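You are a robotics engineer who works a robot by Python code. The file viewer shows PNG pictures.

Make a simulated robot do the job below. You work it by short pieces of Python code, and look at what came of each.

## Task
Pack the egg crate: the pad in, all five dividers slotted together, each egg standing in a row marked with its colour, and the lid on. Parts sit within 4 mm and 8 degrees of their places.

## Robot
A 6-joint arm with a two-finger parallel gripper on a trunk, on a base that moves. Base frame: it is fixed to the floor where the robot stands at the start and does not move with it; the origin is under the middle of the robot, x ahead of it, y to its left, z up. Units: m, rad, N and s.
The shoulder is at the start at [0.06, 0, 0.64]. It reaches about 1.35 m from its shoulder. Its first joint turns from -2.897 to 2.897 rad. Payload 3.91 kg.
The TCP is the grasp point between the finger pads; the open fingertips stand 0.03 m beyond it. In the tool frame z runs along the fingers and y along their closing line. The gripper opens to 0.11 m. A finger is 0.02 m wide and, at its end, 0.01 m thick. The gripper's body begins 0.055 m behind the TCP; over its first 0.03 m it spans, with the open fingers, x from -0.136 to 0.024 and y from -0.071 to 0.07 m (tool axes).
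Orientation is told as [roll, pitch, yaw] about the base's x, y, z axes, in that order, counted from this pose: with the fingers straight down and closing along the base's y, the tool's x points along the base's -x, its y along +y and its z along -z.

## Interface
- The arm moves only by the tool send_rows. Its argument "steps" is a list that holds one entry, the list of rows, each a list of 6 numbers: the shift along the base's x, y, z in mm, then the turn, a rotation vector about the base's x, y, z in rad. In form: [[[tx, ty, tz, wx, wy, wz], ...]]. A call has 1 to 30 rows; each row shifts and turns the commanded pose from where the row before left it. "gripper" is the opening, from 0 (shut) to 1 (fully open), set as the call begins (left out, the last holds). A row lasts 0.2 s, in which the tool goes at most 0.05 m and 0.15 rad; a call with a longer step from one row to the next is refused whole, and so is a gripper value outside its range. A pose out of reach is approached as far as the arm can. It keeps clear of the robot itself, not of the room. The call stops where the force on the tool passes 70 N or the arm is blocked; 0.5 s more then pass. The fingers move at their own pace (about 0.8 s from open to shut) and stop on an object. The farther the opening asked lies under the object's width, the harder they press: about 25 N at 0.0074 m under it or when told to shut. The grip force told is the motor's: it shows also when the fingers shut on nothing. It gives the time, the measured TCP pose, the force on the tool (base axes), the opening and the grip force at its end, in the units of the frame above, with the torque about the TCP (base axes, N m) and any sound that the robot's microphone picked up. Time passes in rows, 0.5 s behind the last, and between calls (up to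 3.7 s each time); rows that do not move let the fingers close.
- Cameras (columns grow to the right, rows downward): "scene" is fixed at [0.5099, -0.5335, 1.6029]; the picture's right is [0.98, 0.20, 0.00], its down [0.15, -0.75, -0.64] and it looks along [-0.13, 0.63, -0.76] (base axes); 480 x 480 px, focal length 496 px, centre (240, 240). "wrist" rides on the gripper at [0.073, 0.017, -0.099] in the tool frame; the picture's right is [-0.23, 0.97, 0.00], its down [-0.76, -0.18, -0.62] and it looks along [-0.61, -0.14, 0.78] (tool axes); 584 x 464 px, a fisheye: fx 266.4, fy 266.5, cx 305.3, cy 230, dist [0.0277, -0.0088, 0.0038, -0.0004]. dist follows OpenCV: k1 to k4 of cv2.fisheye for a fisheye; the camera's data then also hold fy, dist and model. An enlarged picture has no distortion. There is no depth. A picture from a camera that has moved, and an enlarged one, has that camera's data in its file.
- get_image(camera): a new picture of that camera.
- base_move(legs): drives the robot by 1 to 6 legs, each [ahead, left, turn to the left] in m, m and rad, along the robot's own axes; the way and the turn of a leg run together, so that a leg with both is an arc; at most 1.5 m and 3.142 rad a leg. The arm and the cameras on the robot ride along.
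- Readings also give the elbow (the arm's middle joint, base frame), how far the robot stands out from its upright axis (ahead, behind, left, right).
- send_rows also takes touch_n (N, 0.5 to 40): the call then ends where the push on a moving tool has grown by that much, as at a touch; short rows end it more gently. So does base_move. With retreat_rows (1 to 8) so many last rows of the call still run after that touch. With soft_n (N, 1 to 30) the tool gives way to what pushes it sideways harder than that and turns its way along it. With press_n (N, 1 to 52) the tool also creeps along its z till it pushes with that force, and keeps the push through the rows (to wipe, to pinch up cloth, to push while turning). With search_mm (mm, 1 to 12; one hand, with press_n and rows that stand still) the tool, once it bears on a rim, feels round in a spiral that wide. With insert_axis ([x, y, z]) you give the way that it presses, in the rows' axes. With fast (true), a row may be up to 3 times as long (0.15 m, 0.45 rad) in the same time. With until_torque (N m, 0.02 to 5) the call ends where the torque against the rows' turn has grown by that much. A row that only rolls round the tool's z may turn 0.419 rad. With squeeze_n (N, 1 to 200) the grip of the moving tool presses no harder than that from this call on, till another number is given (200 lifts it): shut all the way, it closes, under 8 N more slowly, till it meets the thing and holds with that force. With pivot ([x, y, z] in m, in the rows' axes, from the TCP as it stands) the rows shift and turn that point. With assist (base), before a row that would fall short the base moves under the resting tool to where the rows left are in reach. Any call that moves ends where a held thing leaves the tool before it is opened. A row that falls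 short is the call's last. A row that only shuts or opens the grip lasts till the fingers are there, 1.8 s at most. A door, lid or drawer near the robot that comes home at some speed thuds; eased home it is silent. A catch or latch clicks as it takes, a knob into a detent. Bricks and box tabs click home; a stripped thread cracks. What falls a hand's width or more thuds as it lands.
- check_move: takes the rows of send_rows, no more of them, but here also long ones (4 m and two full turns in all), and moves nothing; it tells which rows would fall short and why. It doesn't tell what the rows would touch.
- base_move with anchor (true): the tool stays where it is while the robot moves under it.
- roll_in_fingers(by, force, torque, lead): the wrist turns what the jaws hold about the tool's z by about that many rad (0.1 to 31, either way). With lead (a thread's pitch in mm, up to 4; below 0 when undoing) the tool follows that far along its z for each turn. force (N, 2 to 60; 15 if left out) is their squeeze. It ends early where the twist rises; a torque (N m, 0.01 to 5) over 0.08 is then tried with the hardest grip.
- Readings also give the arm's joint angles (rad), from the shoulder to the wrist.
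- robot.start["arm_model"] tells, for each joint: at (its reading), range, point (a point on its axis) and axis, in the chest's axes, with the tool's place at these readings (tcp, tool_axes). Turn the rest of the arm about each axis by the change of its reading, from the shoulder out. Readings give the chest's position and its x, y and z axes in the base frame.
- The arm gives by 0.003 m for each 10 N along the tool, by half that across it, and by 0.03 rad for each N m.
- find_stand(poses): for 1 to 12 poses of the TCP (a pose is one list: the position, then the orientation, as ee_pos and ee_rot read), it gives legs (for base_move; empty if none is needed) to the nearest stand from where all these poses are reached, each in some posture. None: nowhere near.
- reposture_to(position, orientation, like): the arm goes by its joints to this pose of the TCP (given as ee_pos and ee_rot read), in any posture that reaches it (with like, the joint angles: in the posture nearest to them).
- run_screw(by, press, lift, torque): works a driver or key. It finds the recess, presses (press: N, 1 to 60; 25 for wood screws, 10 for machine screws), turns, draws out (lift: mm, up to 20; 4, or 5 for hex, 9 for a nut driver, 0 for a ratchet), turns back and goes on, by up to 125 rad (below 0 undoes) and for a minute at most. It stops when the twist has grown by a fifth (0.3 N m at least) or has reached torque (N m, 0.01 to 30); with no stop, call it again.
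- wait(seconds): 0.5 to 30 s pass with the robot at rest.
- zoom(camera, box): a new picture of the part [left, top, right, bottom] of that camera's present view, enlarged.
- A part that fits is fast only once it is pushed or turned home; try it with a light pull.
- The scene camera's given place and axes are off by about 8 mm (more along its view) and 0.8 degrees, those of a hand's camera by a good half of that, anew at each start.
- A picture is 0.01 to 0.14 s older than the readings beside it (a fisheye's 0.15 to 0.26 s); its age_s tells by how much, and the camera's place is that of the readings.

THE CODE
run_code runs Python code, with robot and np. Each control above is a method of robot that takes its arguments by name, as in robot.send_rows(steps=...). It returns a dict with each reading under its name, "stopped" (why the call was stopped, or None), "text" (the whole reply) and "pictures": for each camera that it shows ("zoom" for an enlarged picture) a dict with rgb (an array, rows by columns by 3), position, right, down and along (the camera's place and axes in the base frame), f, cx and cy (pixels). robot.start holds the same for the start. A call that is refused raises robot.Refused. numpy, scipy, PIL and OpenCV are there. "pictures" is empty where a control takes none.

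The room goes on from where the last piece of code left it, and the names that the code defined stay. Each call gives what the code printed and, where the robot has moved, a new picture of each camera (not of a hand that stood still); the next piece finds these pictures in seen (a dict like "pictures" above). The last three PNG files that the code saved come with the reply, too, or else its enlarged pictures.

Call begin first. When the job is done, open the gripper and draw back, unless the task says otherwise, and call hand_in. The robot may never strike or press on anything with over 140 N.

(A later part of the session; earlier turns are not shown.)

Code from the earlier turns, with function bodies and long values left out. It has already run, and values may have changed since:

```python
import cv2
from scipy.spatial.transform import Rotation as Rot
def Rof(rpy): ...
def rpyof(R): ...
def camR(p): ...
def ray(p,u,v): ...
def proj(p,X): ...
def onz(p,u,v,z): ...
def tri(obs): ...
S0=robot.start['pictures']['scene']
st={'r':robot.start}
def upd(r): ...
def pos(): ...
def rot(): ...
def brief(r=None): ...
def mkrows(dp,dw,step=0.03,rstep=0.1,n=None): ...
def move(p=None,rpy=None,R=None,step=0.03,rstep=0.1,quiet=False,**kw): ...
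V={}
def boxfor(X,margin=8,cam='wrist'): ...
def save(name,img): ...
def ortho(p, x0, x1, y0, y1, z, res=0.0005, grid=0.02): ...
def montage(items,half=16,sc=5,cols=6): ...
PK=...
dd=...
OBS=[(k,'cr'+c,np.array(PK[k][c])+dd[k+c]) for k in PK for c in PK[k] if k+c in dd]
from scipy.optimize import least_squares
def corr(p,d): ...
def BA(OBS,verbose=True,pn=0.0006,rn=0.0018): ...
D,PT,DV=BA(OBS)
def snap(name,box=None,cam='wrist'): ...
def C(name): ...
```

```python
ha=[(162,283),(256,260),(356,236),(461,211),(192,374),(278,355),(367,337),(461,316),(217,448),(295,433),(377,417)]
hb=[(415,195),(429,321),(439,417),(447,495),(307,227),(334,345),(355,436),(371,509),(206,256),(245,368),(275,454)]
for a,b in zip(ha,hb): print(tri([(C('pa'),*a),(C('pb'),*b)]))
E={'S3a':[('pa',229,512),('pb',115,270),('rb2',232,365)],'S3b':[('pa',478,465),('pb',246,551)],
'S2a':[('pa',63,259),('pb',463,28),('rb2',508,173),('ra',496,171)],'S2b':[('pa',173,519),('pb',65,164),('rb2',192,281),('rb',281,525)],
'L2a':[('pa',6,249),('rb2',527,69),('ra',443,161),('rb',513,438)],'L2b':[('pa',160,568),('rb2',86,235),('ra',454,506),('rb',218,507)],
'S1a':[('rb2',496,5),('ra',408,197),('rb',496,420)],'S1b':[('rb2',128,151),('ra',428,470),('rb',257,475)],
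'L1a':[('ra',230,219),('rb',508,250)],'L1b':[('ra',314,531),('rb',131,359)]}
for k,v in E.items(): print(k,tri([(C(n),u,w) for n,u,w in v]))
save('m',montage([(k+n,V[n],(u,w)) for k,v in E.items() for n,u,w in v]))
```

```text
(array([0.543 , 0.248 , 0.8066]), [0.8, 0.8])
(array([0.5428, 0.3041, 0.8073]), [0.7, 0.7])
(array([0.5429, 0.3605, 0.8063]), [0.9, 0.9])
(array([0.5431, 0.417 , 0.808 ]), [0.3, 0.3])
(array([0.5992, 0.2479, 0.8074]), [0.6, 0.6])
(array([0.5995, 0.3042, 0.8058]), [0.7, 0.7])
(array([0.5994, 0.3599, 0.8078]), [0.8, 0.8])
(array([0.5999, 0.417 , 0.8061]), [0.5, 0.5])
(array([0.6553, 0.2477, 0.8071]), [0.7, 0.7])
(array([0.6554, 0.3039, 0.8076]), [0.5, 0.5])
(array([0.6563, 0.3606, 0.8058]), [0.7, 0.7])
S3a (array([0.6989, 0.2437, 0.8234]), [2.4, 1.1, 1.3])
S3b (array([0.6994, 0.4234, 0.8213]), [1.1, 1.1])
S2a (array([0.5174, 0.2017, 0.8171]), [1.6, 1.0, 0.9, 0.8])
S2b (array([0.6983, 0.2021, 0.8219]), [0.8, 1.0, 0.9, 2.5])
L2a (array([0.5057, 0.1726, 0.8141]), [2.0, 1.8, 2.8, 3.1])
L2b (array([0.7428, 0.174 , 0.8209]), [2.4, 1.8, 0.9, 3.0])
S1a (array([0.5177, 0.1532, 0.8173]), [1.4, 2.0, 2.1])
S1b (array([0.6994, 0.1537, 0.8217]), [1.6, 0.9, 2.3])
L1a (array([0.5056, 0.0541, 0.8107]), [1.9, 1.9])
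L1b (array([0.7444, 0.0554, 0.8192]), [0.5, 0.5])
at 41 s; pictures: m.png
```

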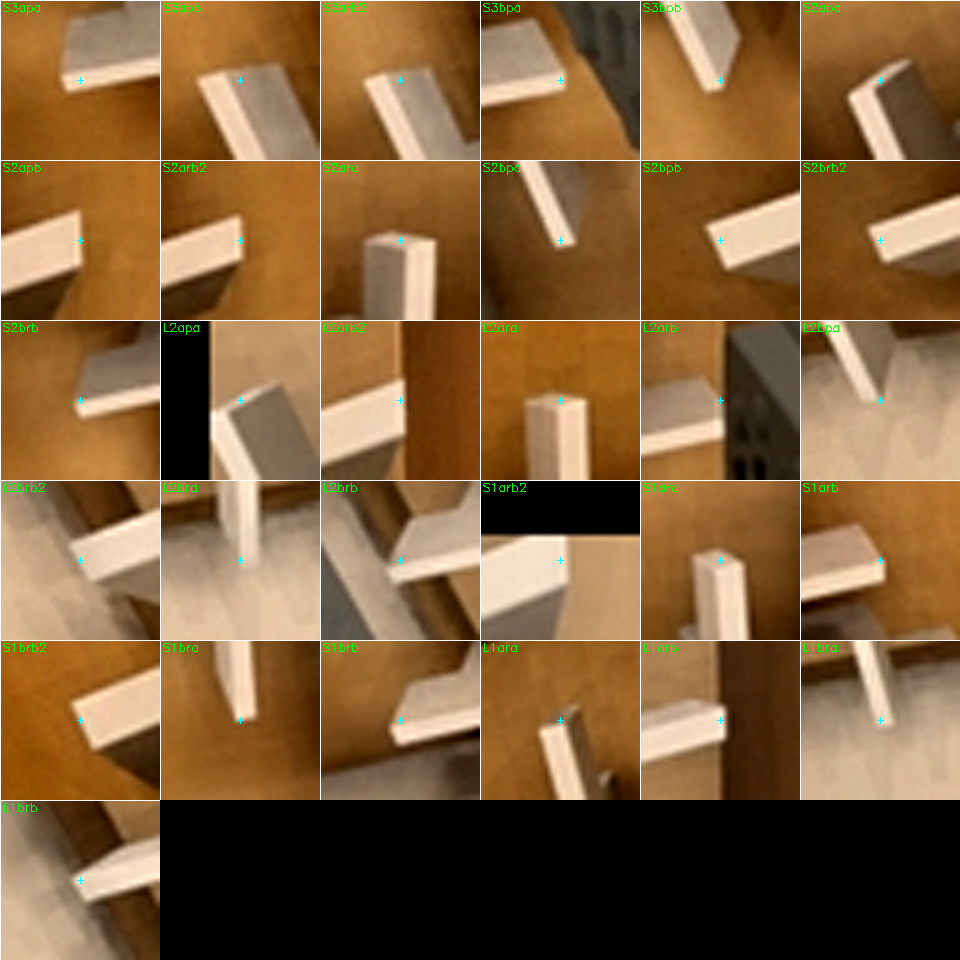

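```python
d2={'S3apa':(-3,.6),'S3apb':(-5.9,-1.1),'S3arb2':(-5,-.8),'S3bpa':(.5,0),'S3bpb':(-1,2.2),'S2apa':(-4,2.3),'S2apb':(.2,-.6),'S2arb2':(.3,-.7),'S2ara':(4.4,-.1),'S2bpa':(1.2,1.3),'S2bpb':(-.7,1.7),'S2brb2':(-.7,1.2),'S2brb':(-.2,2.1),'L2arb2':(.8,1.2),'L2ara':(2.4,.1),'L2bpa':(-.8,-.2),'L2brb2':(.2,.8),'L2bra':(2.3,1),'L2brb':(-1.6,3.5),'S1ara':(2,.6),'S1arb':(.9,2.3),'S1brb2':(.6,1.5),'S1bra':(1.5,0),'S1brb':(-1,3.4),'L1ara':(-1.7,1.2),'L1arb':(1.1,.8),'L1bra':(1.1,.9),'L1brb':(0,1.9)}
OBS2=OBS+[(n,k,np.array([u,w])+d2[k+n]) for k,v in E.items() for n,u,w in v if k+n in d2]
D,PT,DV=BA(OBS2)
for a,b in zip(ha,hb): print(tri([(corr(V['pa'],D+DV['pa']),*a),(corr(V['pb'],D+DV['pb']),*b)]))
save('o1',np.hstack([ortho(corr(V[k],D+DV[k]),0.49,0.73,0.19,0.46,0.805) for k in ('pa','pb')]))
```

```text
cost 46.86817719264318 n 54
d [0.0034 0.0006 0.0002 0.0063 0.0049 0.0034] sd [0.0007 0.0026 0.0032 0.0022 0.0024 0.0027]
L1a [0.5066 0.0543 0.817 ] [0.0007 0.0007 0.0044]
L1b [0.7432 0.0552 0.8235] [0.0017 0.0009 0.0047]
L2a [0.5065 0.1741 0.8215] [0.0005 0.0006 0.0042]
L2b [0.7423 0.1733 0.8239] [0.0009 0.0008 0.0042]
S1a [0.5185 0.1547 0.8195] [0.0006 0.0007 0.0044]
S1b [0.7    0.154  0.8232] [0.0008 0.0007 0.0042]
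S2a [0.5175 0.2022 0.8215] [0.0005 0.0005 0.0041]
S2b [0.6986 0.2022 0.8237] [0.0008 0.0007 0.0042]
S3a [0.7007 0.2412 0.8235] [0.0012 0.0007 0.0045]
S3b [0.6998 0.4221 0.8242] [0.0014 0.0012 0.0045]
crA [ 0.2802 -0.1187  0.8324] [0.0007 0.0008 0.0044]
crB [0.2818 0.1186 0.8318] [0.0006 0.0008 0.0044]
crC [0.4646 0.1176 0.8324] [0.0009 0.0008 0.0044]
crD [ 0.4625 -0.1199  0.8333] [0.0009 0.001  0.0045]
{'c1z': [1.1, -0.2, -0.2, 1.1, 2.8, 1.9], 'ca': [0.0, 0.1, 0.0, -0.0, -0.5, 0.4], 'cb': [-0.0, -0.2, -0.7, 1.6, -0.5, -0.3], 'cc': [0.0, 0.1, -0.1, -0.2, 0.2, -0.3], 'cd': [-0.1, 0.4, 0.2, -0.9, 0.1, -0.6], 'ce': [-0.2, -0.3, 0.6, 0.1, -0.3, -1.2], 'pa': [-0.0, -0.1, 0.1, 0.0, -0.3, 0.2], 'pb': [0.1, 0.1, -0.1, 0.1, 0.0, 0.3], 'ra': [-0.4, -0.0, -0.3, -0.7, 1.0, -3.5], 'rb': [-0.4, 0.0, 0.7, -0.9, -2.2, 3.2], 'rb2': [0.1, 0.2, -0.2, 0.2, 0.1, -0.1]}
(array([0.5427, 0.2483, 0.8085]), [0.4, 0.4])
(array([0.5428, 0.3041, 0.8094]), [0.3, 0.3])
(array([0.5434, 0.3601, 0.8085]), [0.4, 0.4])
(array([0.544 , 0.4162, 0.8104]), [0.1, 0.1])
(array([0.5985, 0.2478, 0.8095]), [0.2, 0.2])
(array([0.5992, 0.3038, 0.8081]), [0.3, 0.3])
(array([0.5995, 0.3591, 0.8102]), [0.4, 0.4])
(array([0.6004, 0.4159, 0.8086]), [0.1, 0.1])
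(array([0.6541, 0.2473, 0.8097]), [0.3, 0.3])
(array([0.6546, 0.3031, 0.8102]), [0.2, 0.2])
(array([0.6559, 0.3593, 0.8085]), [0.4, 0.4])
at 41 s; pictures: o1.png
```

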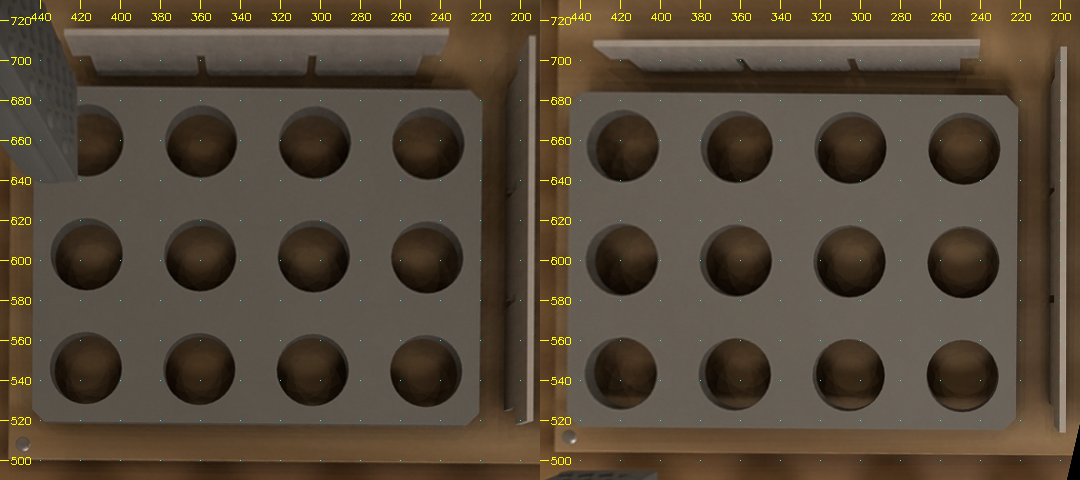

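```python
def goto(p,rpy=None,R=None,tol=0.0006,it=3,**kw):
    if rpy is not None: R=Rof(rpy)
    r=move(p,R=R,quiet=True,**kw)
    kw.pop('gripper',None)
    for i in range(it):
        if r['stopped']: break
        e=np.array(p)-pos()
        if np.abs(e).max()<tol: break
        r=move(p,R=R,quiet=True,**kw)
    brief(); return r
def down(dz,touch=3,step=0.004,**kw):
    r=upd(robot.send_rows(steps=[mkrows(np.array([0,0,-dz]),np.zeros(3),step)],touch_n=touch,**kw)); brief(); return r
move([0.372,0.0,1.0],[0,0,0],gripper=0.0)
goto([0.372,0.0,0.85],[0,0,0])
s=snap('f0')
s=snap('f0z',[230,110,370,250])
down(0.05,touch=3,step=0.002)
upd(robot.wait(seconds=0.5));brief()
```

```text
t 45.2 p [0.3734, 0.001, 0.9997] rot [-0.005, -0.006, -0.002] F [0.1, 0.6, 0.5] T [-0.02, -0.04, 0.02] w 0.0 ff 19.2 stop None
    ["joints allow a turn about the tool's z of: [2.967, -2.967]"]
t 49.5 p [0.371, 0.0013, 0.8494] rot [0.005, 0.0, -0.003] F [0.1, -0.8, 0.5] T [0.02, 0.03, -0.01] w 0.0 ff 19.0 stop None
    ["joints allow a turn about the tool's z of: [2.967, -2.967]"]
t 53.5 p [0.3726, 0.0009, 0.8182] rot [0.005, 0.0, -0.003] F [0.2, 1.3, -0.5] T [0.0, 0.04, 0.02] w 0.0 ff 18.5 stop stopped in row 18: the force on the tool changed by as much as was asked; the commanded pose now lies on the row's line, as far along as the tool got
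    ["joints allow a turn about the tool's z of: [2.967, -2.967]", "stopped in row 18: the force on the tool changed by as much as was asked; the commanded pose now lies on the row's line, as far along as the tool got"]
t 54.0 p [0.3742, 0.0023, 0.8172] rot [0.005, 0.0, -0.003] F [0.2, -0.2, 0.3] T [0.0, -0.03, -0.02] w 0.0 ff 19.3 stop None
    ['mean force: [-0.05, 0.36, 0.16]']
at 54 s; pictures: scene, wrist, 063_zoom.png
```

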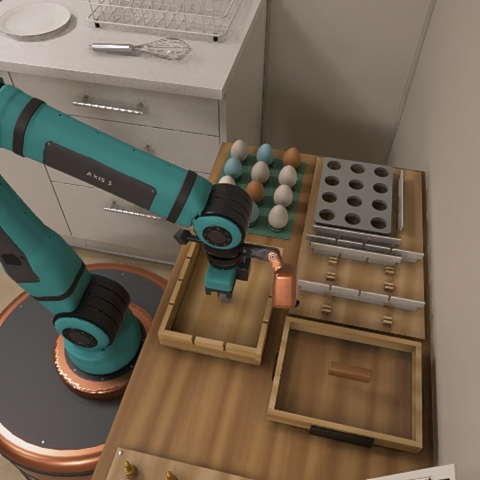

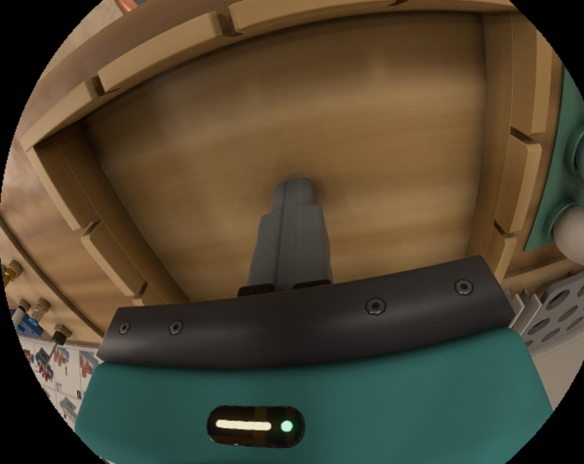

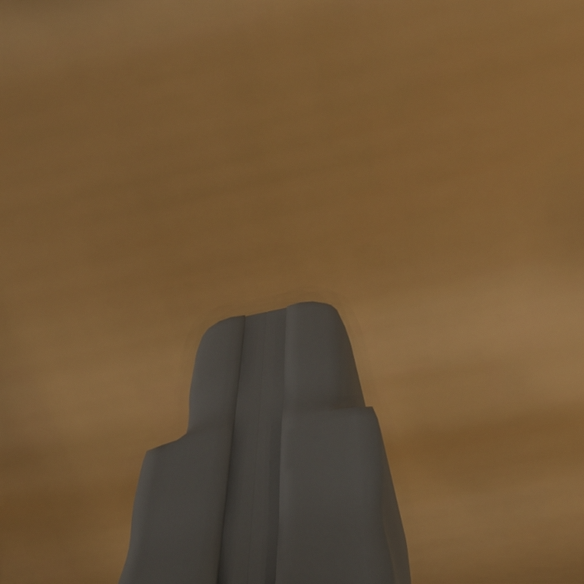

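```python
def rows(rs,**kw):
    r=upd(robot.send_rows(steps=[[[float(a) for a in x] for x in rs]],**kw)); return r
def b2():
    r=st['r']; mf=r.get('mean force')
    print('t',r['t'],'p',r['ee_pos'],'rot',r['ee_rot'],'F',mf if mf is not None else r['contact_force'],'T',r['wrist_torque'],'w',r['grip_width'],'ff',r['finger_force'],('STOP '+r['stopped'][:60]) if r['stopped'] else '',[l for l in r['text'].split('\n') if 'sound' in l.lower() or 'hear' in l.lower()] or '')
Z=[0]*6
def hold(n=3,**kw): rows([Z]*n,**kw); b2()
hold();hold()
for i in range(3):
    rows([[0,0,-1,0,0,0],Z,Z,Z]);b2()
rows([[0,0,5,0,0,0]]*4);b2()
for i in range(5): hold()
rows([[0,10,0,0,0,0]]*2);b2()
for i in range(4): hold()
rows([[0,-10,0,0,0,0]]*2);b2()
for i in range(4): hold()
```

```text
t 54.6 p [0.3742, 0.0022, 0.8172] rot [0.005, 0.0, -0.003] F [0.09, 0.15, -0.09] T [0.02, 0.0, 0.01] w 0.0 ff 19.2  
t 55.3 p [0.3742, 0.0022, 0.8172] rot [0.005, 0.0, -0.003] F [-0.1, -0.01, 0.52] T [-0.01, 0.01, -0.02] w 0.0 ff 18.8  
t 56.2 p [0.3741, 0.0022, 0.817] rot [0.005, -0.002, -0.003] F [1.38, 0.63, 1.9] T [0.0, -0.03, 0.06] w 0.0 ff 19.2  
t 57.1 p [0.374, 0.0018, 0.8184] rot [0.006, -0.002, -0.003] F [1.94, 2.81, 5.08] T [0.04, -0.03, -0.04] w 0.0 ff 19.0  
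t 58.0 p [0.3739, 0.0018, 0.8184] rot [0.006, -0.004, -0.004] F [4.2, 2.11, 8.05] T [0.06, -0.09, 0.03] w 0.0 ff 19.0  
t 59.4 p [0.3728, 0.0008, 0.8368] rot [0.004, -0.002, -0.004] F [1.0, 0.6, 0.7] T [0.02, 0.04, 0.01] w 0.0 ff 19.1  
t 60.0 p [0.373, 0.0008, 0.8367] rot [0.003, 0.0, -0.004] F [0.04, 0.04, -0.48] T [0.02, -0.01, -0.01] w 0.0 ff 19.0  
t 60.7 p [0.373, 0.0008, 0.8367] rot [0.003, 0.0, -0.004] F [0.16, 0.13, 0.03] T [0.01, 0.02, 0.04] w 0.0 ff 19.2  
t 61.4 p [0.3729, 0.0008, 0.8367] rot [0.003, 0.0, -0.004] F [-0.02, -0.27, -0.03] T [0.04, 0.0, -0.02] w 0.0 ff 19.2  
t 62.1 p [0.3729, 0.0008, 0.8367] rot [0.003, 0.0, -0.004] F [0.18, 0.15, -0.07] T [0.01, 0.01, 0.03] w 0.0 ff 19.1  
t 62.8 p [0.3729, 0.0008, 0.8367] rot [0.003, 0.0, -0.004] F [-0.12, -0.13, -0.12] T [0.02, -0.04, 0.02] w 0.0 ff 19.3  
t 63.6 p [0.3732, 0.0209, 0.8356] rot [0.001, 0.0, -0.004] F [0.2, 0.3, 0.2] T [-0.03, 0.01, 0.01] w 0.0 ff 19.5  
t 64.3 p [0.373, 0.0209, 0.8357] rot [0.003, 0.0, -0.004] F [0.0, 0.08, -0.13] T [0.02, 0.0, 0.04] w 0.0 ff 19.1  
t 65.0 p [0.373, 0.0208, 0.8357] rot [0.003, 0.0, -0.004] F [0.04, 0.38, -0.1] T [0.02, 0.04, 0.01] w 0.0 ff 19.5  
t 65.7 p [0.373, 0.0209, 0.8357] rot [0.003, -0.002, -0.004] F [-0.22, 0.2, -0.18] T [-0.02, 0.0, -0.03] w 0.0 ff 19.7  
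t 66.4 p [0.373, 0.0209, 0.8357] rot [0.003, -0.002, -0.004] F [0.01, 0.09, -0.12] T [0.01, -0.02, 0.04] w 0.0 ff 19.4  
t 67.4 p [0.3727, 0.0004, 0.835] rot [0.005, -0.002, -0.004] F [-2.0, -0.3, 0.7] T [0.0, -0.02, -0.02] w 0.0 ff 19.4  
t 68.1 p [0.3732, 0.0004, 0.835] rot [0.003, 0.0, -0.004] F [-0.07, -0.04, -0.07] T [0.02, 0.01, -0.02] w 0.0 ff 19.3  
t 68.8 p [0.3732, 0.0004, 0.835] rot [0.003, -0.002, -0.004] F [-0.01, -0.04, -0.03] T [0.01, 0.02, 0.0] w 0.0 ff 19.2  
t 69.5 p [0.3732, 0.0004, 0.835] rot [0.003, -0.002, -0.004] F [0.04, 0.32, -0.04] T [0.01, -0.02, 0.0] w 0.0 ff 18.9  
t 70.2 p [0.3732, 0.0004, 0.835] rot [0.003, 0.0, -0.004] F [0.09, -0.39, 0.2] T [0.0, 0.0, -0.02] w 0.0 ff 18.8
at 70 s; pictures: scene, wrist
```

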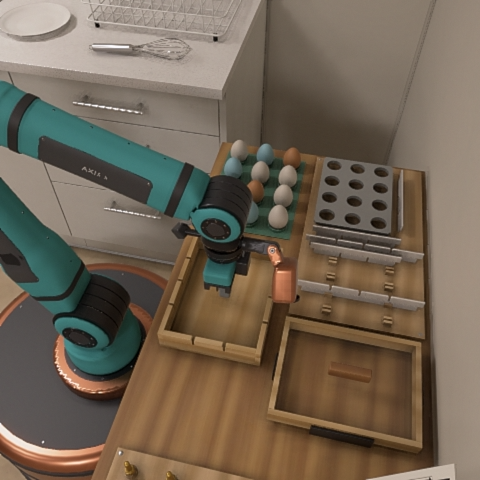

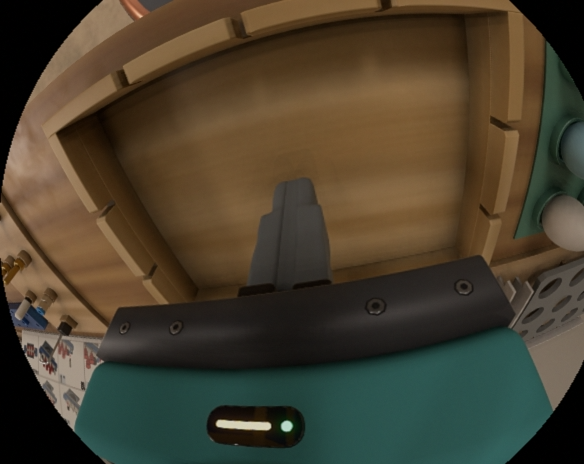

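```python
cmd={'p':np.array([0.373,0.001,0.8355]),'R':Rof([0.003,-0.001,-0.004])}
RES=[]
import re
def send(rs,**kw):
    rs=[[float(a) for a in x] for x in rs]
    p0=cmd['p'].copy();Rs=cmd['R'].copy()
    r=upd(robot.send_rows(steps=[rs],**kw))
    n=len(rs);k=None
    if r['stopped']:
        m=re.search(r'row (\d+)',r['stopped']); k=int(m.group(1)) if m else None
    p=p0.copy();R=Rs.copy()
    for i,x in enumerate(rs):
        if k is not None and i>=k: break
        p=p+np.array(x[:3])/1000;R=Rot.from_rotvec(x[3:]).as_matrix()@R
    if r['stopped']:
        d=p-p0
        if np.linalg.norm(d)>1e-6 and "row's line" in r['stopped']:
            u=d/np.linalg.norm(d); p=p0+u*np.dot(pos()-p0,u)
        else:
            p=pos();R=rot()
    cmd['p']=p;cmd['R']=R
    if not r['stopped']: RES.append(np.r_[pos()-p,Rot.from_matrix(rot()@R.T).as_rotvec(),p])
    return r
def b2():
    r=st['r']; mf=r.get('mean force')
    print('t',r['t'],'cmd',np.round(cmd['p'],4),'err',np.round((pos()-cmd['p'])*1000,1),'rot',r['ee_rot'],'F',mf if mf is not None else r['contact_force'],'T',r['wrist_torque'],'w',r['grip_width'],'ff',r['finger_force'],('STOP '+r['stopped'][:200]) if r['stopped'] else '',[l for l in r['text'].split('\n') if 'sound' in l.lower() or 'hear' in l.lower()] or '')
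def go(p=None,rpy=None,R=None,step=0.03,rstep=0.1,settle=2,quiet=False,ease=True,**kw):
    p=cmd['p'].copy() if p is None else np.array(p,float)
    if rpy is not None: R=Rof(rpy)
    dw=np.zeros(3) if R is None else Rot.from_matrix(R@cmd['R'].T).as_rotvec()
    dp=p-cmd['p']
    n=max(1,int(np.ceil(max(np.linalg.norm(dp)/step,np.linalg.norm(dw)/rstep))))
    w=np.ones(n)
    if ease and n>=3: w=np.r_[0.3,0.7,np.ones(n-2),0.7,0.3]
    w=w/w.sum()
    rs=[list(dp*1000*a)+list(dw*a) for a in w]+[Z]*settle
    while rs:
        r=send(rs[:30],**kw); rs=rs[30:]
        if r['stopped']: break
    if not quiet: b2()
    return r
def rel(dx=0,dy=0,dz=0,**kw): return go(cmd['p']+np.array([dx,dy,dz])/1000,**kw)
def hold(n=3,**kw): send([Z]*n,**kw); b2()
go([0.373,0.0,0.90],[0,0,0])
go([0.373,0.1145,0.885])
s=snap('f1')
rel(dz=-15)
rel(dz=-20,step=0.002,touch_n=2.5,settle=0,ease=False)
hold()
rel(dz=-1);
s=snap('f2')
rel(dz=1);rel(dz=1)
rel(dz=30)
```

```text
t 71.7 cmd [0.373 0.    0.9  ] err [-2.  -3.4  0.1] rot [0.002, 0.008, 0.005] F [-0.23, -0.23, 0.55] T [0.03, -0.02, -0.02] w 0.0 ff 19.3  
t 73.4 cmd [0.373  0.1145 0.885 ] err [0.9 0.5 0.7] rot [0.0, 0.008, 0.005] F [-0.06, 0.33, -0.38] T [0.01, 0.02, 0.02] w 0.0 ff 19.1  
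t 74.3 cmd [0.373  0.1145 0.87  ] err [-0.2  0.   0.3] rot [0.002, 0.01, 0.005] F [0.2, 0.09, -0.48] T [0.0, 0.01, 0.02] w 0.0 ff 18.7  
t 76.8 cmd [0.373  0.1145 0.8558] err [-0.3 -0.7  0. ] rot [0.002, 0.008, 0.005] F [-0.3, -0.1, -0.8] T [-0.03, -0.01, -0.04] w 0.0 ff 19.0 STOP stopped in row 10: the force on the tool changed by as much as was asked; the commanded pose now lies on the row's line, as far along as the tool got 
t 77.5 cmd [0.373  0.1145 0.8558] err [-0.2 -0.7  0.1] rot [0.002, 0.008, 0.005] F [0.09, -0.05, -0.36] T [0.01, -0.01, 0.02] w 0.0 ff 18.9  
t 78.2 cmd [0.373  0.1145 0.8548] err [-0.2 -0.5  1.4] rot [0.002, 0.008, 0.005] F [0.41, -0.82, 1.88] T [0.0, -0.03, 0.01] w 0.0 ff 19.1  
t 78.9 cmd [0.373  0.1145 0.8558] err [-0.4 -0.7  0.4] rot [0.002, 0.008, 0.005] F [-0.66, 0.1, 0.16] T [-0.05, 0.01, 0.02] w 0.0 ff 18.9  
t 79.6 cmd [0.373  0.1145 0.8568] err [-0.9  0.3  0.8] rot [0.002, 0.008, 0.005] F [-0.1, -0.09, -0.31] T [0.0, 0.03, -0.01] w 0.0 ff 18.5  
t 80.5 cmd [0.373  0.1145 0.8868] err [-0.5 -1.4 -0.6] rot [0.002, 0.008, 0.005] F [-0.54, -0.18, 0.6] T [0.03, -0.02, -0.04] w 0.0 ff 18.9
at 81 s; pictures: scene, wrist
```

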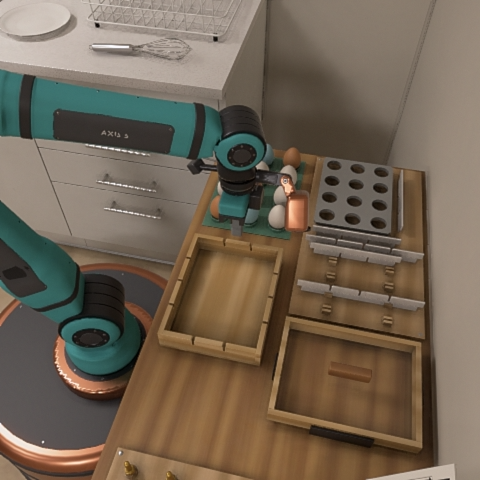

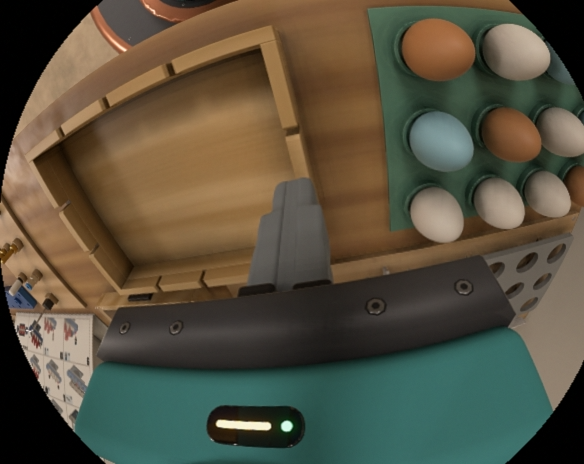

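```python
Ts=[];Rs=[]
for k,p in V.items():
    if 'ee' in p and p['cam']=='wrist' and k in ('cd','ce','f0','f1','f2','pa','pb','ra','rb'):
        Ts.append(p['R'].T@(p['position']-p['ee']));Rs.append(p['R'].T@camR(p))
print(np.array(Ts))
TC=np.mean(Ts,0);RC=Rot.from_matrix(Rs).mean().as_matrix();print(TC,RC)
def toolpose(p):
    Rt=camR(p)@RC.T; return np.array(p['position'])-Rt@TC,Rt
def BA(OBS,zc={},verbose=True,pn=0.0006,rn=0.0018,extra=None):
    vs=sorted({o[0] for o in OBS}); ps=sorted({o[1] for o in OBS})
    X0=[tri([(V[k],*uv) for k,n,uv in OBS if n==m])[0] for m in ps]
    x0=np.r_[np.zeros(6+6*len(vs)),np.ravel(X0)]
    def f(x):
        d=x[:6];dv=x[6:6+6*len(vs)].reshape(-1,6);X=x[6+6*len(vs):].reshape(-1,3)
        cs={k:corr(V[k],d+dv[i]) for i,k in enumerate(vs)}
        r=[(proj(cs[k],X[ps.index(n)])[0]-uv)/0.6 for k,n,uv in OBS]
        return np.r_[np.ravel(r),d[:3]/0.004,d[3:]/0.007,(dv[:,:3]/pn).ravel(),(dv[:,3:]/rn).ravel(),extra(d,dict(zip(ps,X))) if extra else []]
    s=least_squares(f,x0,x_scale=0.001)
    cov=np.linalg.inv(s.jac.T@s.jac);sd=np.sqrt(np.diag(cov))
    X=s.x[6+6*len(vs):].reshape(-1,3)
    if verbose:
        print('cost',2*s.cost,'n',len(OBS)*2-3*len(ps));print('d',s.x[:6],'sd',sd[:6])
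        for i,n in enumerate(ps): print(n,X[i],sd[6+6*len(vs):].reshape(-1,3)[i])
    return s.x[:6],dict(zip(ps,X)),dict(zip(vs,s.x[6:6+6*len(vs)].reshape(-1,6)))
def ex(d,P):
    zs=np.array([P[k][2] for k in P if k[0] in 'LS'])
    return np.r_[[(P['cr'+c][2]-0.826)/0.0005 for c in 'ABCD'],(zs-zs.mean())/0.0005]
D,PT,DV=BA(OBS2,extra=ex)
def draw(p,segs,col=(0,255,255),im=None,n=12):
    im=p['rgb'].copy() if im is None else im
    for a,b in segs:
        uv=proj(p,np.linspace(a,b,n))-0.5
        if np.abs(uv).max()<5000: cv2.polylines(im,[np.round(uv*16).astype(np.int32)],False,col,1,cv2.LINE_AA,4)
    return im
def tsegs(name,segs):
    t,Rt=toolpose(V[name]); return [(t+Rt@np.array(a),t+Rt@np.array(b)) for a,b in segs]
fs=[([0.01,0,0.03],[0.01,0,-0.02]),([0.01,-0.01,0.03],[0.01,0.01,0.03]),([0.01,-0.01,0.03],[0.01,-0.01,0.0]),([0.01,0.01,0.03],[0.01,0.01,0.0]),([0.01,-0.015,0.0],[0.01,0.015,0.0])]
im=draw(C('f0z'),tsegs('f0z',fs)); im=draw(V['f0z'],tsegs('f0z',fs),(255,0,0),im)
save('m',im)
```

```text
[[ 0.0739  0.0173 -0.0995]
 [ 0.074   0.0161 -0.0987]
 [ 0.0743  0.0182 -0.0983]
 [ 0.0733  0.0178 -0.0989]
 [ 0.0737  0.0184 -0.0987]
 [ 0.0744  0.0178 -0.0973]
 [ 0.0719  0.0165 -0.098 ]
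 [ 0.0741  0.0165 -0.0992]
 [ 0.0737  0.0161 -0.0992]]
[ 0.0737  0.0172 -0.0986] [[-0.2276 -0.7611 -0.6074]
 [ 0.9738 -0.1778 -0.142 ]
 [ 0.     -0.6238  0.7816]]
cost 69.2239051375761 n 54
d [ 0.003  -0.002   0.0049  0.0097  0.0063  0.0045] sd [0.0007 0.0009 0.0014 0.0017 0.0023 0.0026]
L1a [0.5064 0.0545 0.8159] [0.0007 0.0007 0.0018]
L1b [0.7436 0.055  0.8165] [0.0011 0.0009 0.0018]
L2a [0.5065 0.1741 0.8163] [0.0005 0.0005 0.0018]
L2b [0.7429 0.1734 0.8168] [0.0009 0.0007 0.0018]
S1a [0.5184 0.1542 0.8163] [0.0006 0.0006 0.0018]
S1b [0.7003 0.1541 0.8167] [0.0008 0.0007 0.0018]
S2a [0.5174 0.2023 0.8162] [0.0005 0.0005 0.0018]
S2b [0.699  0.2022 0.8168] [0.0007 0.0006 0.0018]
S3a [0.7011 0.2414 0.8165] [0.0008 0.0006 0.0018]
S3b [0.7005 0.423  0.8166] [0.001  0.001  0.0018]
crA [ 0.2801 -0.119   0.8259] [0.0007 0.0008 0.0004]
crB [0.2818 0.1188 0.826 ] [0.0006 0.0008 0.0004]
crC [0.4649 0.1179 0.826 ] [0.0008 0.0007 0.0004]
crD [ 0.463  -0.1204  0.8261] [0.0008 0.0009 0.0005]
at 81 s; pictures: m.png
```

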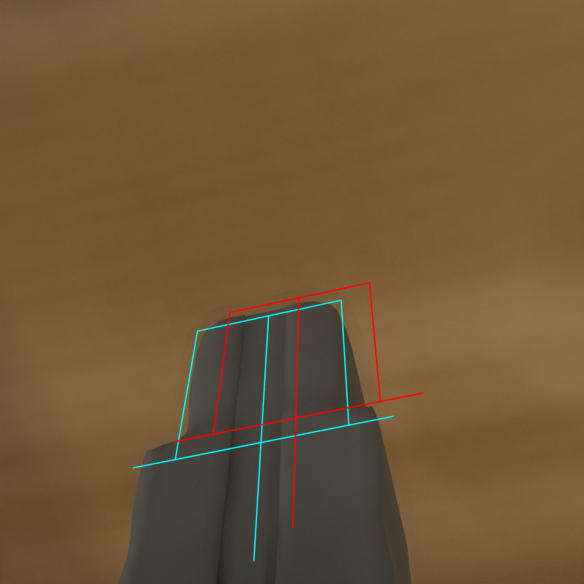

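```python
def campose():
    p=robot.get_image(camera='wrist')['pictures']['wrist']; t,Rt=toolpose(p); return t,Rt
def cp():
    t,Rt=campose(); print('   cmd',cmd['p'],'cam-cmd',np.round((t-cmd['p'])*1000,1),'ee-cmd',np.round((pos()-cmd['p'])*1000,1),'rot',np.round(rpyof(Rt),4),st['r']['ee_rot'])
cp()
for d in [(1,0,0),(1,0,0),(1,0,0),(-1,0,0),(-1,0,0),(-1,0,0),(0,1,0),(0,1,0),(0,1,0),(0,-1,0),(0,-1,0),(0,-1,0),(0,0,5),(0,0,5),(0,0,-5),(0,0,-5),(0,0,50),(0,0,-50)]:
    rel(*d,quiet=True);cp()
```

```text
cmd [0.373  0.1145 0.8868] cam-cmd [-1.8 -1.4  0.2] ee-cmd [-0.5 -1.4 -0.6] rot [0.0032 0.0086 0.0065] [0.002, 0.008, 0.005]
   cmd [0.374  0.1145 0.8868] cam-cmd [ 0.5 -2.2  0.3] ee-cmd [-0.2 -0.9  0. ] rot [0.0019 0.0094 0.0056] [0.002, 0.008, 0.005]
   cmd [0.375  0.1145 0.8868] cam-cmd [-0.1 -1.3  0.1] ee-cmd [-0.1  0.   0.6] rot [0.0047 0.0078 0.0044] [0.002, 0.008, 0.005]
   cmd [0.376  0.1145 0.8868] cam-cmd [-1.2 -0.7  0.1] ee-cmd [ 0.3 -0.2  0.4] rot [0.0022 0.0083 0.0063] [0.002, 0.008, 0.005]
   cmd [0.375  0.1145 0.8868] cam-cmd [ 0.2 -2.1  0.7] ee-cmd [-0.1 -1.9  0.4] rot [0.0017 0.0078 0.0066] [0.002, 0.008, 0.005]
   cmd [0.374  0.1145 0.8868] cam-cmd [ 0.3 -0.8  0.2] ee-cmd [ 1.1 -0.3 -0.6] rot [0.0028 0.0069 0.0051] [0.002, 0.008, 0.005]
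   cmd [0.373  0.1145 0.8868] cam-cmd [ 1.  -1.2  0.4] ee-cmd [ 1.8 -0.7 -0.4] rot [0.0029 0.007  0.0051] [0.002, 0.008, 0.005]
   cmd [0.373  0.1155 0.8868] cam-cmd [ 1.2 -0.8 -0.8] ee-cmd [ 2.  -0.1  0.6] rot [0.0024 0.0097 0.0064] [0.002, 0.008, 0.005]
   cmd [0.373  0.1165 0.8868] cam-cmd [ 1.5 -0.9 -0.1] ee-cmd [1.2 0.1 0.3] rot [0.0024 0.0074 0.0074] [0.002, 0.008, 0.005]
   cmd [0.373  0.1175 0.8868] cam-cmd [ 1.3  1.3 -1.2] ee-cmd [1.9 1.3 0. ] rot [0.0029 0.0093 0.0073] [0.002, 0.008, 0.005]
   cmd [0.373  0.1165 0.8868] cam-cmd [1.3 0.  0.1] ee-cmd [-0.4 -0.3 -0.1] rot [0.0028 0.0087 0.0057] [0.002, 0.008, 0.005]
   cmd [0.373  0.1155 0.8868] cam-cmd [ 1.3 -0.2  0.6] ee-cmd [ 0.5 -1.   0.6] rot [0.0008 0.009  0.0068] [0.002, 0.008, 0.005]
   cmd [0.373  0.1145 0.8868] cam-cmd [ 1.1 -0.5  1. ] ee-cmd [-0.1 -1.2  0. ] rot [0.0035 0.0081 0.0064] [0.002, 0.008, 0.005]
   cmd [0.373  0.1145 0.8918] cam-cmd [ 0.6 -2.2  0.3] ee-cmd [ 0.6 -1.4  0.4] rot [0.003  0.0075 0.0059] [0.002, 0.008, 0.005]
   cmd [0.373  0.1145 0.8968] cam-cmd [-0.  -0.3  0.3] ee-cmd [-1.1  0.9 -0.1] rot [0.0029 0.0074 0.0064] [0.002, 0.008, 0.005]
   cmd [0.373  0.1145 0.8918] cam-cmd [ 0.1 -0.5  0.5] ee-cmd [-1.1 -0.4  1.1] rot [0.0039 0.0067 0.0047] [0.002, 0.01, 0.005]
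   cmd [0.373  0.1145 0.8868] cam-cmd [-0.7 -1.3 -0. ] ee-cmd [-1.8 -0.5  0. ] rot [0.0017 0.0079 0.0067] [0.002, 0.01, 0.005]
   cmd [0.373  0.1145 0.9368] cam-cmd [ 1.3 -1.8 -1. ] ee-cmd [ 0.9 -0.1 -0.8] rot [0.0018 0.0085 0.0059] [0.002, 0.008, 0.005]
   cmd [0.373  0.1145 0.8868] cam-cmd [-1. -3. -2.] ee-cmd [-0.9 -2.4 -0.4] rot [0.0005 0.0085 0.006 ] [0.002, 0.01, 0.005]
at 94 s; pictures: scene, wrist
```

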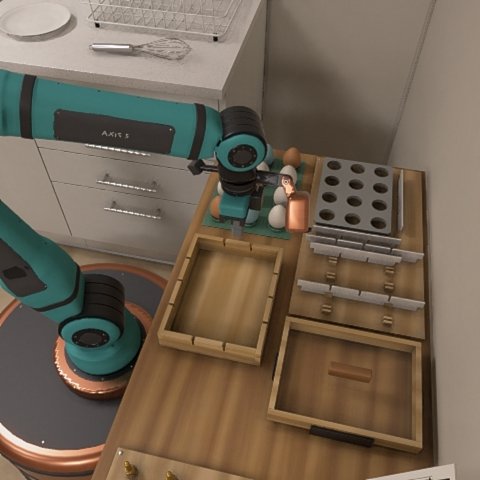

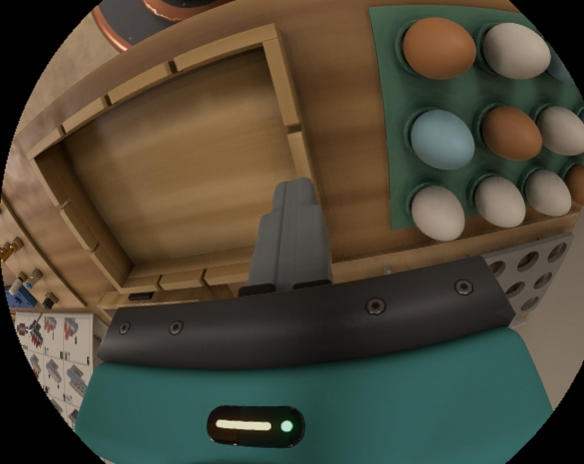

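```python
def CB(k): return corr(V[k],D+DV.get(k,0))
save('o1',ortho(CB('ca'),0.27,0.48,-0.13,0.13,0.826,res=0.00025))
save('o2',ortho(CB('cd'),0.27,0.48,-0.13,0.13,0.826,res=0.00025))
print(RES[-1])
```

```text
[-0.0009 -0.0024 -0.0004  0.002   0.01    0.005   0.373   0.1145  0.8868]
at 94 s; pictures: o1.png, o2.png
```

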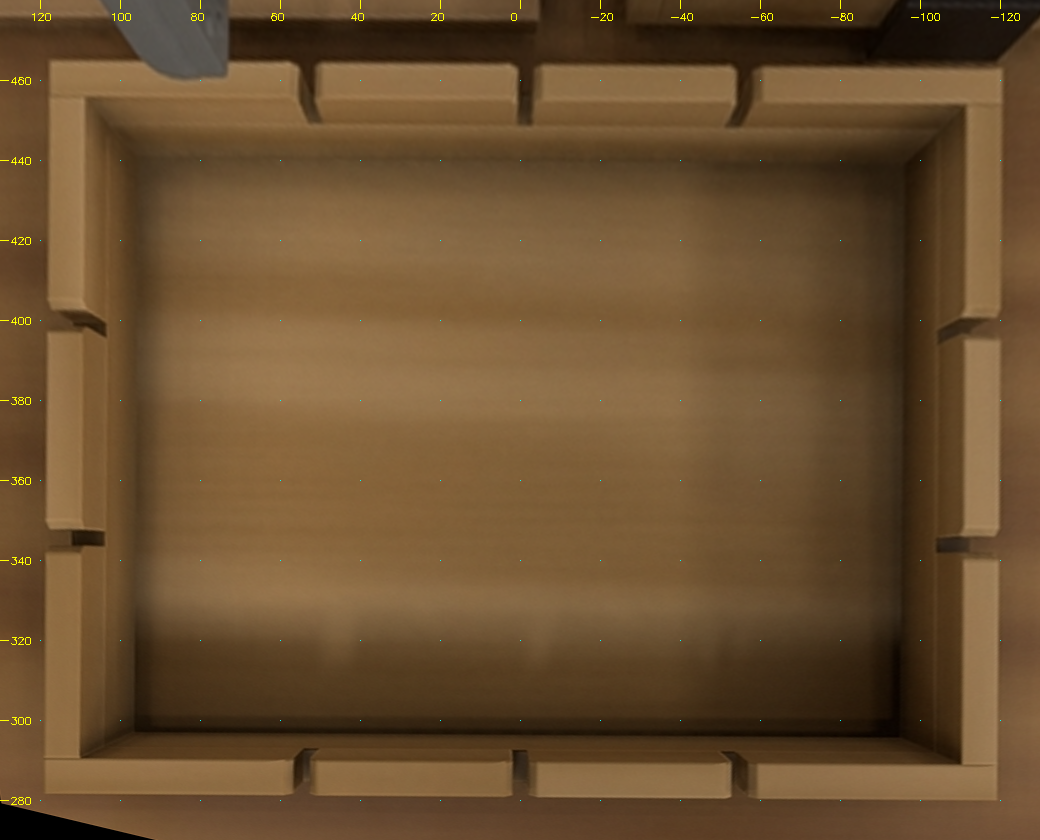

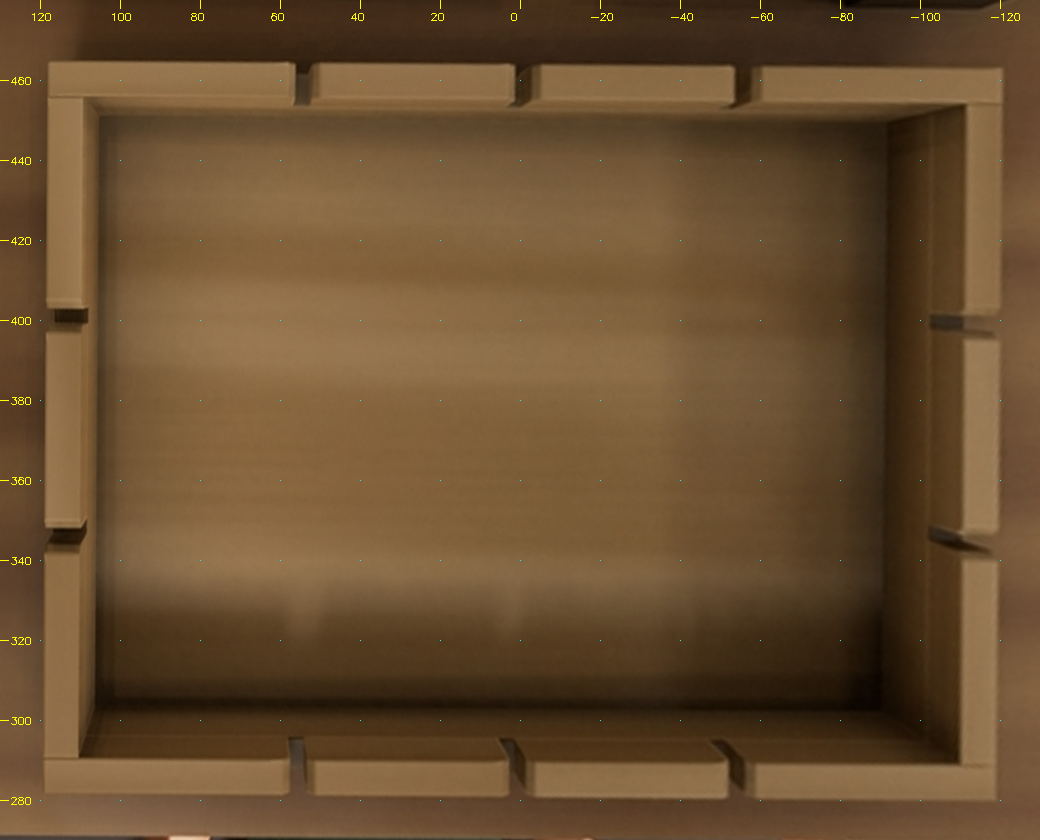

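```python
def mrot():
    t,Rt=campose(); return Rot.from_matrix([Rt,rot()]).mean().as_matrix()
def trim(th=0.002):
    e=Rot.from_matrix(mrot()@cmd['R'].T).as_rotvec()
    if np.abs(e).max()>th:
        Rk=cmd['R'].copy(); send([[0,0,0,*(-e)],Z,Z]); cmd['R']=Rk
    e2=Rot.from_matrix(mrot()@cmd['R'].T).as_rotvec()
    print('trim',e,'->',e2)
for a,b in zip(ha,hb): print(tri([(CB('pa'),*a),(CB('pb'),*b)]))
rel(dz=60)
trim()
padc=np.array([[0.515,0.22,0.805],[0.685,0.22,0.805],[0.515,0.445,0.805],[0.685,0.445,0.805]])
go([0.56,0.2,0.95],[0,0,0],gripper=0.35)
go([0.58,0.27,0.93],[0,0,0],settle=4)
s=snap('pc',boxfor(padc))
go([0.58,0.39,0.93],[0,0,0],settle=4)
s=snap('pd',boxfor(padc))
```

```text
(array([0.5425, 0.2485, 0.8028]), [0.4, 0.4])
(array([0.5427, 0.3043, 0.8036]), [0.2, 0.2])
(array([0.5432, 0.3604, 0.8026]), [0.4, 0.4])
(array([0.5438, 0.4166, 0.8041]), [0.1, 0.1])
(array([0.5984, 0.248 , 0.8034]), [0.2, 0.2])
(array([0.5991, 0.304 , 0.802 ]), [0.2, 0.2])
(array([0.5994, 0.3594, 0.804 ]), [0.4, 0.4])
(array([0.6003, 0.4163, 0.8022]), [0.1, 0.1])
(array([0.6542, 0.2474, 0.8031]), [0.3, 0.3])
(array([0.6546, 0.3033, 0.8039]), [0.2, 0.2])
(array([0.6559, 0.3596, 0.8021]), [0.4, 0.4])
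t 95.4 cmd [0.373  0.1145 0.9468] err [ 0.4 -2.2  1.1] rot [0.002, 0.008, 0.005] F [-0.38, 0.04, 0.54] T [0.01, 0.01, 0.01] w 0.0 ff 19.3  
trim [0.0025 0.0089 0.0053] -> [-0.0051 -0.0022 -0.0017]
t 99.2 cmd [0.56 0.2  0.95] err [ 1.8 -0.7 -0.8] rot [-0.005, -0.003, -0.002] F [0.08, -0.02, -0.25] T [-0.04, 0.01, 0.0] w 0.0378 ff 0.1  
t 101.0 cmd [0.58 0.27 0.93] err [ 0.4  1.2 -0.9] rot [-0.005, -0.003, -0.002] F [0.04, -0.14, 0.21] T [-0.02, 0.03, 0.01] w 0.0378 ff 0.0  
t 103.1 cmd [0.58 0.39 0.93] err [-1.3 -0.2 -0.5] rot [-0.005, -0.003, -0.002] F [-0.38, 0.0, 0.0] T [0.01, -0.01, -0.04] w 0.0378 ff 0.0
at 103 s; pictures: scene, wrist, 146_zoom.png, 149_zoom.png
```

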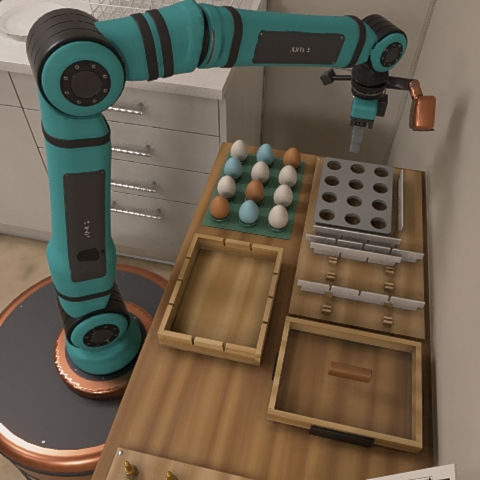

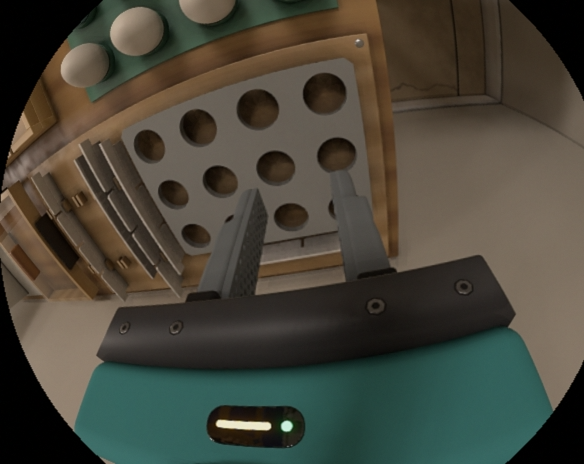

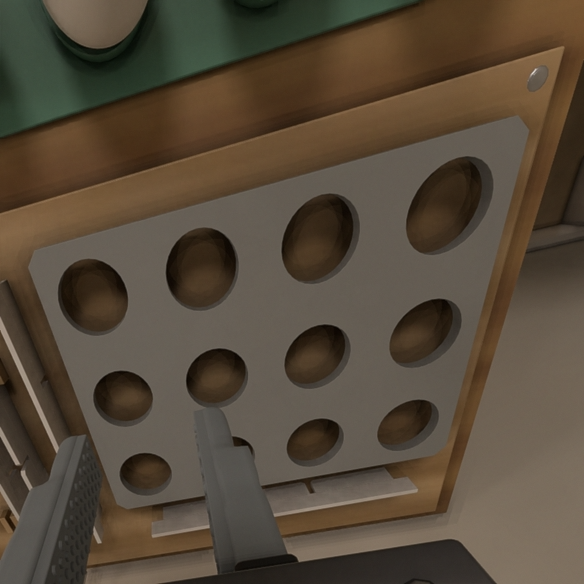

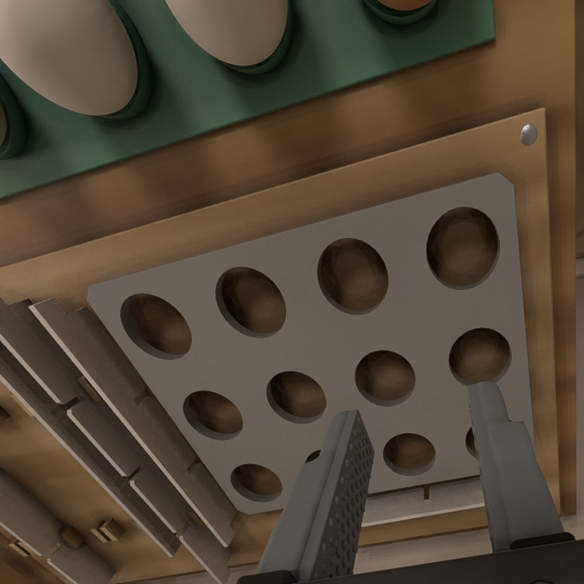

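```python
def gray(p): return cv2.GaussianBlur(p['rgb'].astype(np.float32),(0,0),0.7)
def samp(img,uv):
    uv=np.asarray(uv,np.float32); sh=uv.shape[:-1]
    m=uv.reshape(1,-1,2)-0.5
    out=np.concatenate([cv2.remap(img,m[:,i:i+30000,0],m[:,i:i+30000,1],cv2.INTER_LINEAR) for i in range(0,m.shape[1],30000)],1)
    return out.reshape(*sh,-1)
def circle_pts(p,c,z,r0=0.0175,dr=0.005):
    g=gray(p);ang=np.linspace(0,2*np.pi,48,endpoint=False);rr=np.linspace(r0+dr,r0-dr,81)
    P=np.stack([c[0]+np.outer(np.cos(ang),rr),c[1]+np.outer(np.sin(ang),rr),np.full((48,81),z)],-1)
    uv=proj(p,P.reshape(-1,3)).reshape(48,81,2); I=samp(g,uv).mean(-1)
    out=[]
    for i in range(48):
        base=np.median(I[i,:8]); j=np.where(I[i]<base*0.86)[0]
        if len(j) and j[0]>8: out.append(uv[i,j[0]])
    return np.array(out)
def backz(p,uv,z): return np.array([onz(p,u,v,z) for u,v in uv])
def fitc(P):
    P=P[:,:2]
    s=least_squares(lambda x:np.hypot(P[:,0]-x[0],P[:,1]-x[1])-x[2],[*P.mean(0),0.017],loss='soft_l1',f_scale=0.0003)
    return s.x,np.median(np.abs(s.fun))
HC={}
for k in ['pa','pb','pc','pd']:
    p=CB(k)
    for i in range(3):
        for j in range(4):
            c=np.array([0.5994+(i-1)*0.056,0.332+(j-1.5)*0.056])
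            uv=circle_pts(p,c,0.803)
            if len(uv)<40: continue
            x,e=fitc(backz(p,uv,0.803))
            if e<0.0003: HC[k,i,j]=proj(p,[x[0],x[1],0.803])[0]; 
            print(k,i,j,x,round(e*1000,2))
for i in range(3):
    for j in range(4):
        o=[(CB(k),*HC[k,i,j]) for k in ['pa','pb','pc','pd'] if (k,i,j) in HC]
        if len(o)>1: print(i,j,tri(o))
```

```text
pa 0 0 [0.5436 0.2483 0.018 ] 0.06
pa 0 1 [0.5441 0.3043 0.0179] 0.05
pa 0 2 [0.5445 0.3604 0.018 ] 0.05
pa 0 3 [0.545  0.4165 0.018 ] 0.04
pa 1 0 [0.5996 0.2478 0.018 ] 0.07
pa 1 1 [0.6001 0.3039 0.018 ] 0.05
pa 1 2 [0.6006 0.3599 0.018 ] 0.05
pa 1 3 [0.6011 0.4162 0.018 ] 0.05
pa 2 0 [0.6557 0.2474 0.018 ] 0.06
pa 2 1 [0.6562 0.3034 0.018 ] 0.07
pa 2 2 [0.6568 0.3595 0.018 ] 0.06
pb 0 0 [0.5425 0.2492 0.018 ] 0.04
pb 0 1 [0.5428 0.3054 0.018 ] 0.07
pb 0 2 [0.5432 0.3615 0.018 ] 0.09
pb 0 3 [0.5436 0.4177 0.018 ] 0.07
pb 1 0 [0.5985 0.2488 0.0179] 0.06
pb 1 1 [0.5989 0.3049 0.0179] 0.05
pb 1 2 [0.5993 0.361  0.018 ] 0.06
pb 1 3 [0.5997 0.4171 0.018 ] 0.08
pb 2 0 [0.6545 0.2484 0.0179] 0.06
pb 2 1 [0.6549 0.3044 0.0179] 0.07
pb 2 2 [0.6553 0.3605 0.0179] 0.08
pb 2 3 [0.6557 0.4165 0.018 ] 0.09
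pc 0 0 [0.5432 0.2486 0.018 ] 0.07
pc 0 1 [0.5438 0.3048 0.018 ] 0.04
pc 0 2 [0.5443 0.3612 0.018 ] 0.05
pc 0 3 [0.5448 0.4177 0.018 ] 0.05
pc 1 0 [0.5994 0.248  0.018 ] 0.06
pc 1 1 [0.5999 0.3043 0.018 ] 0.06
pc 1 2 [0.6007 0.3607 0.018 ] 0.04
pc 1 3 [0.6012 0.4173 0.0181] 0.05
pc 2 0 [0.6557 0.2475 0.018 ] 0.07
pc 2 2 [0.657  0.3602 0.018 ] 0.04
pc 2 3 [0.6577 0.4167 0.0181] 0.05
pd 0 0 [0.5432 0.2481 0.018 ] 0.06
pd 0 1 [0.5437 0.3041 0.018 ] 0.04
pd 0 2 [0.5442 0.3602 0.018 ] 0.06
pd 0 3 [0.5447 0.4164 0.0179] 0.05
pd 1 0 [0.5992 0.2477 0.018 ] 0.07
pd 1 1 [0.5997 0.3037 0.018 ] 0.07
pd 1 2 [0.6003 0.3597 0.018 ] 0.06
pd 1 3 [0.6007 0.4159 0.0179] 0.12
pd 2 0 [0.6552 0.2473 0.018 ] 0.09
pd 2 2 [0.6564 0.3592 0.018 ] 0.09
0 0 (array([0.5429, 0.2491, 0.8049]), [0.4, 0.3, 0.2, 0.3])
0 1 (array([0.5434, 0.3048, 0.8051]), [0.4, 0.4, 0.2, 0.3])
0 2 (array([0.5438, 0.3605, 0.8056]), [0.4, 0.3, 0.2, 0.3])
0 3 (array([0.5442, 0.416 , 0.806 ]), [0.3, 0.3, 0.1, 0.3])
1 0 (array([0.5986, 0.2486, 0.8048]), [0.4, 0.3, 0.3, 0.3])
1 1 (array([0.599 , 0.3043, 0.8051]), [0.4, 0.3, 0.2, 0.3])
1 2 (array([0.5994, 0.36  , 0.8055]), [0.4, 0.3, 0.2, 0.3])
1 3 (array([0.5997, 0.4156, 0.8059]), [0.3, 0.3, 0.3, 0.3])
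2 0 (array([0.6543, 0.2482, 0.8048]), [0.4, 0.4, 0.3, 0.4])
2 1 (array([0.6538, 0.3038, 0.8073]), [0.1, 0.1])
2 2 (array([0.655 , 0.3595, 0.8056]), [0.4, 0.4, 0.3, 0.4])
2 3 (array([0.6543, 0.4138, 0.8079]), [0.0, 0.0])
at 103 s; pictures: none, as the robot has not moved
```

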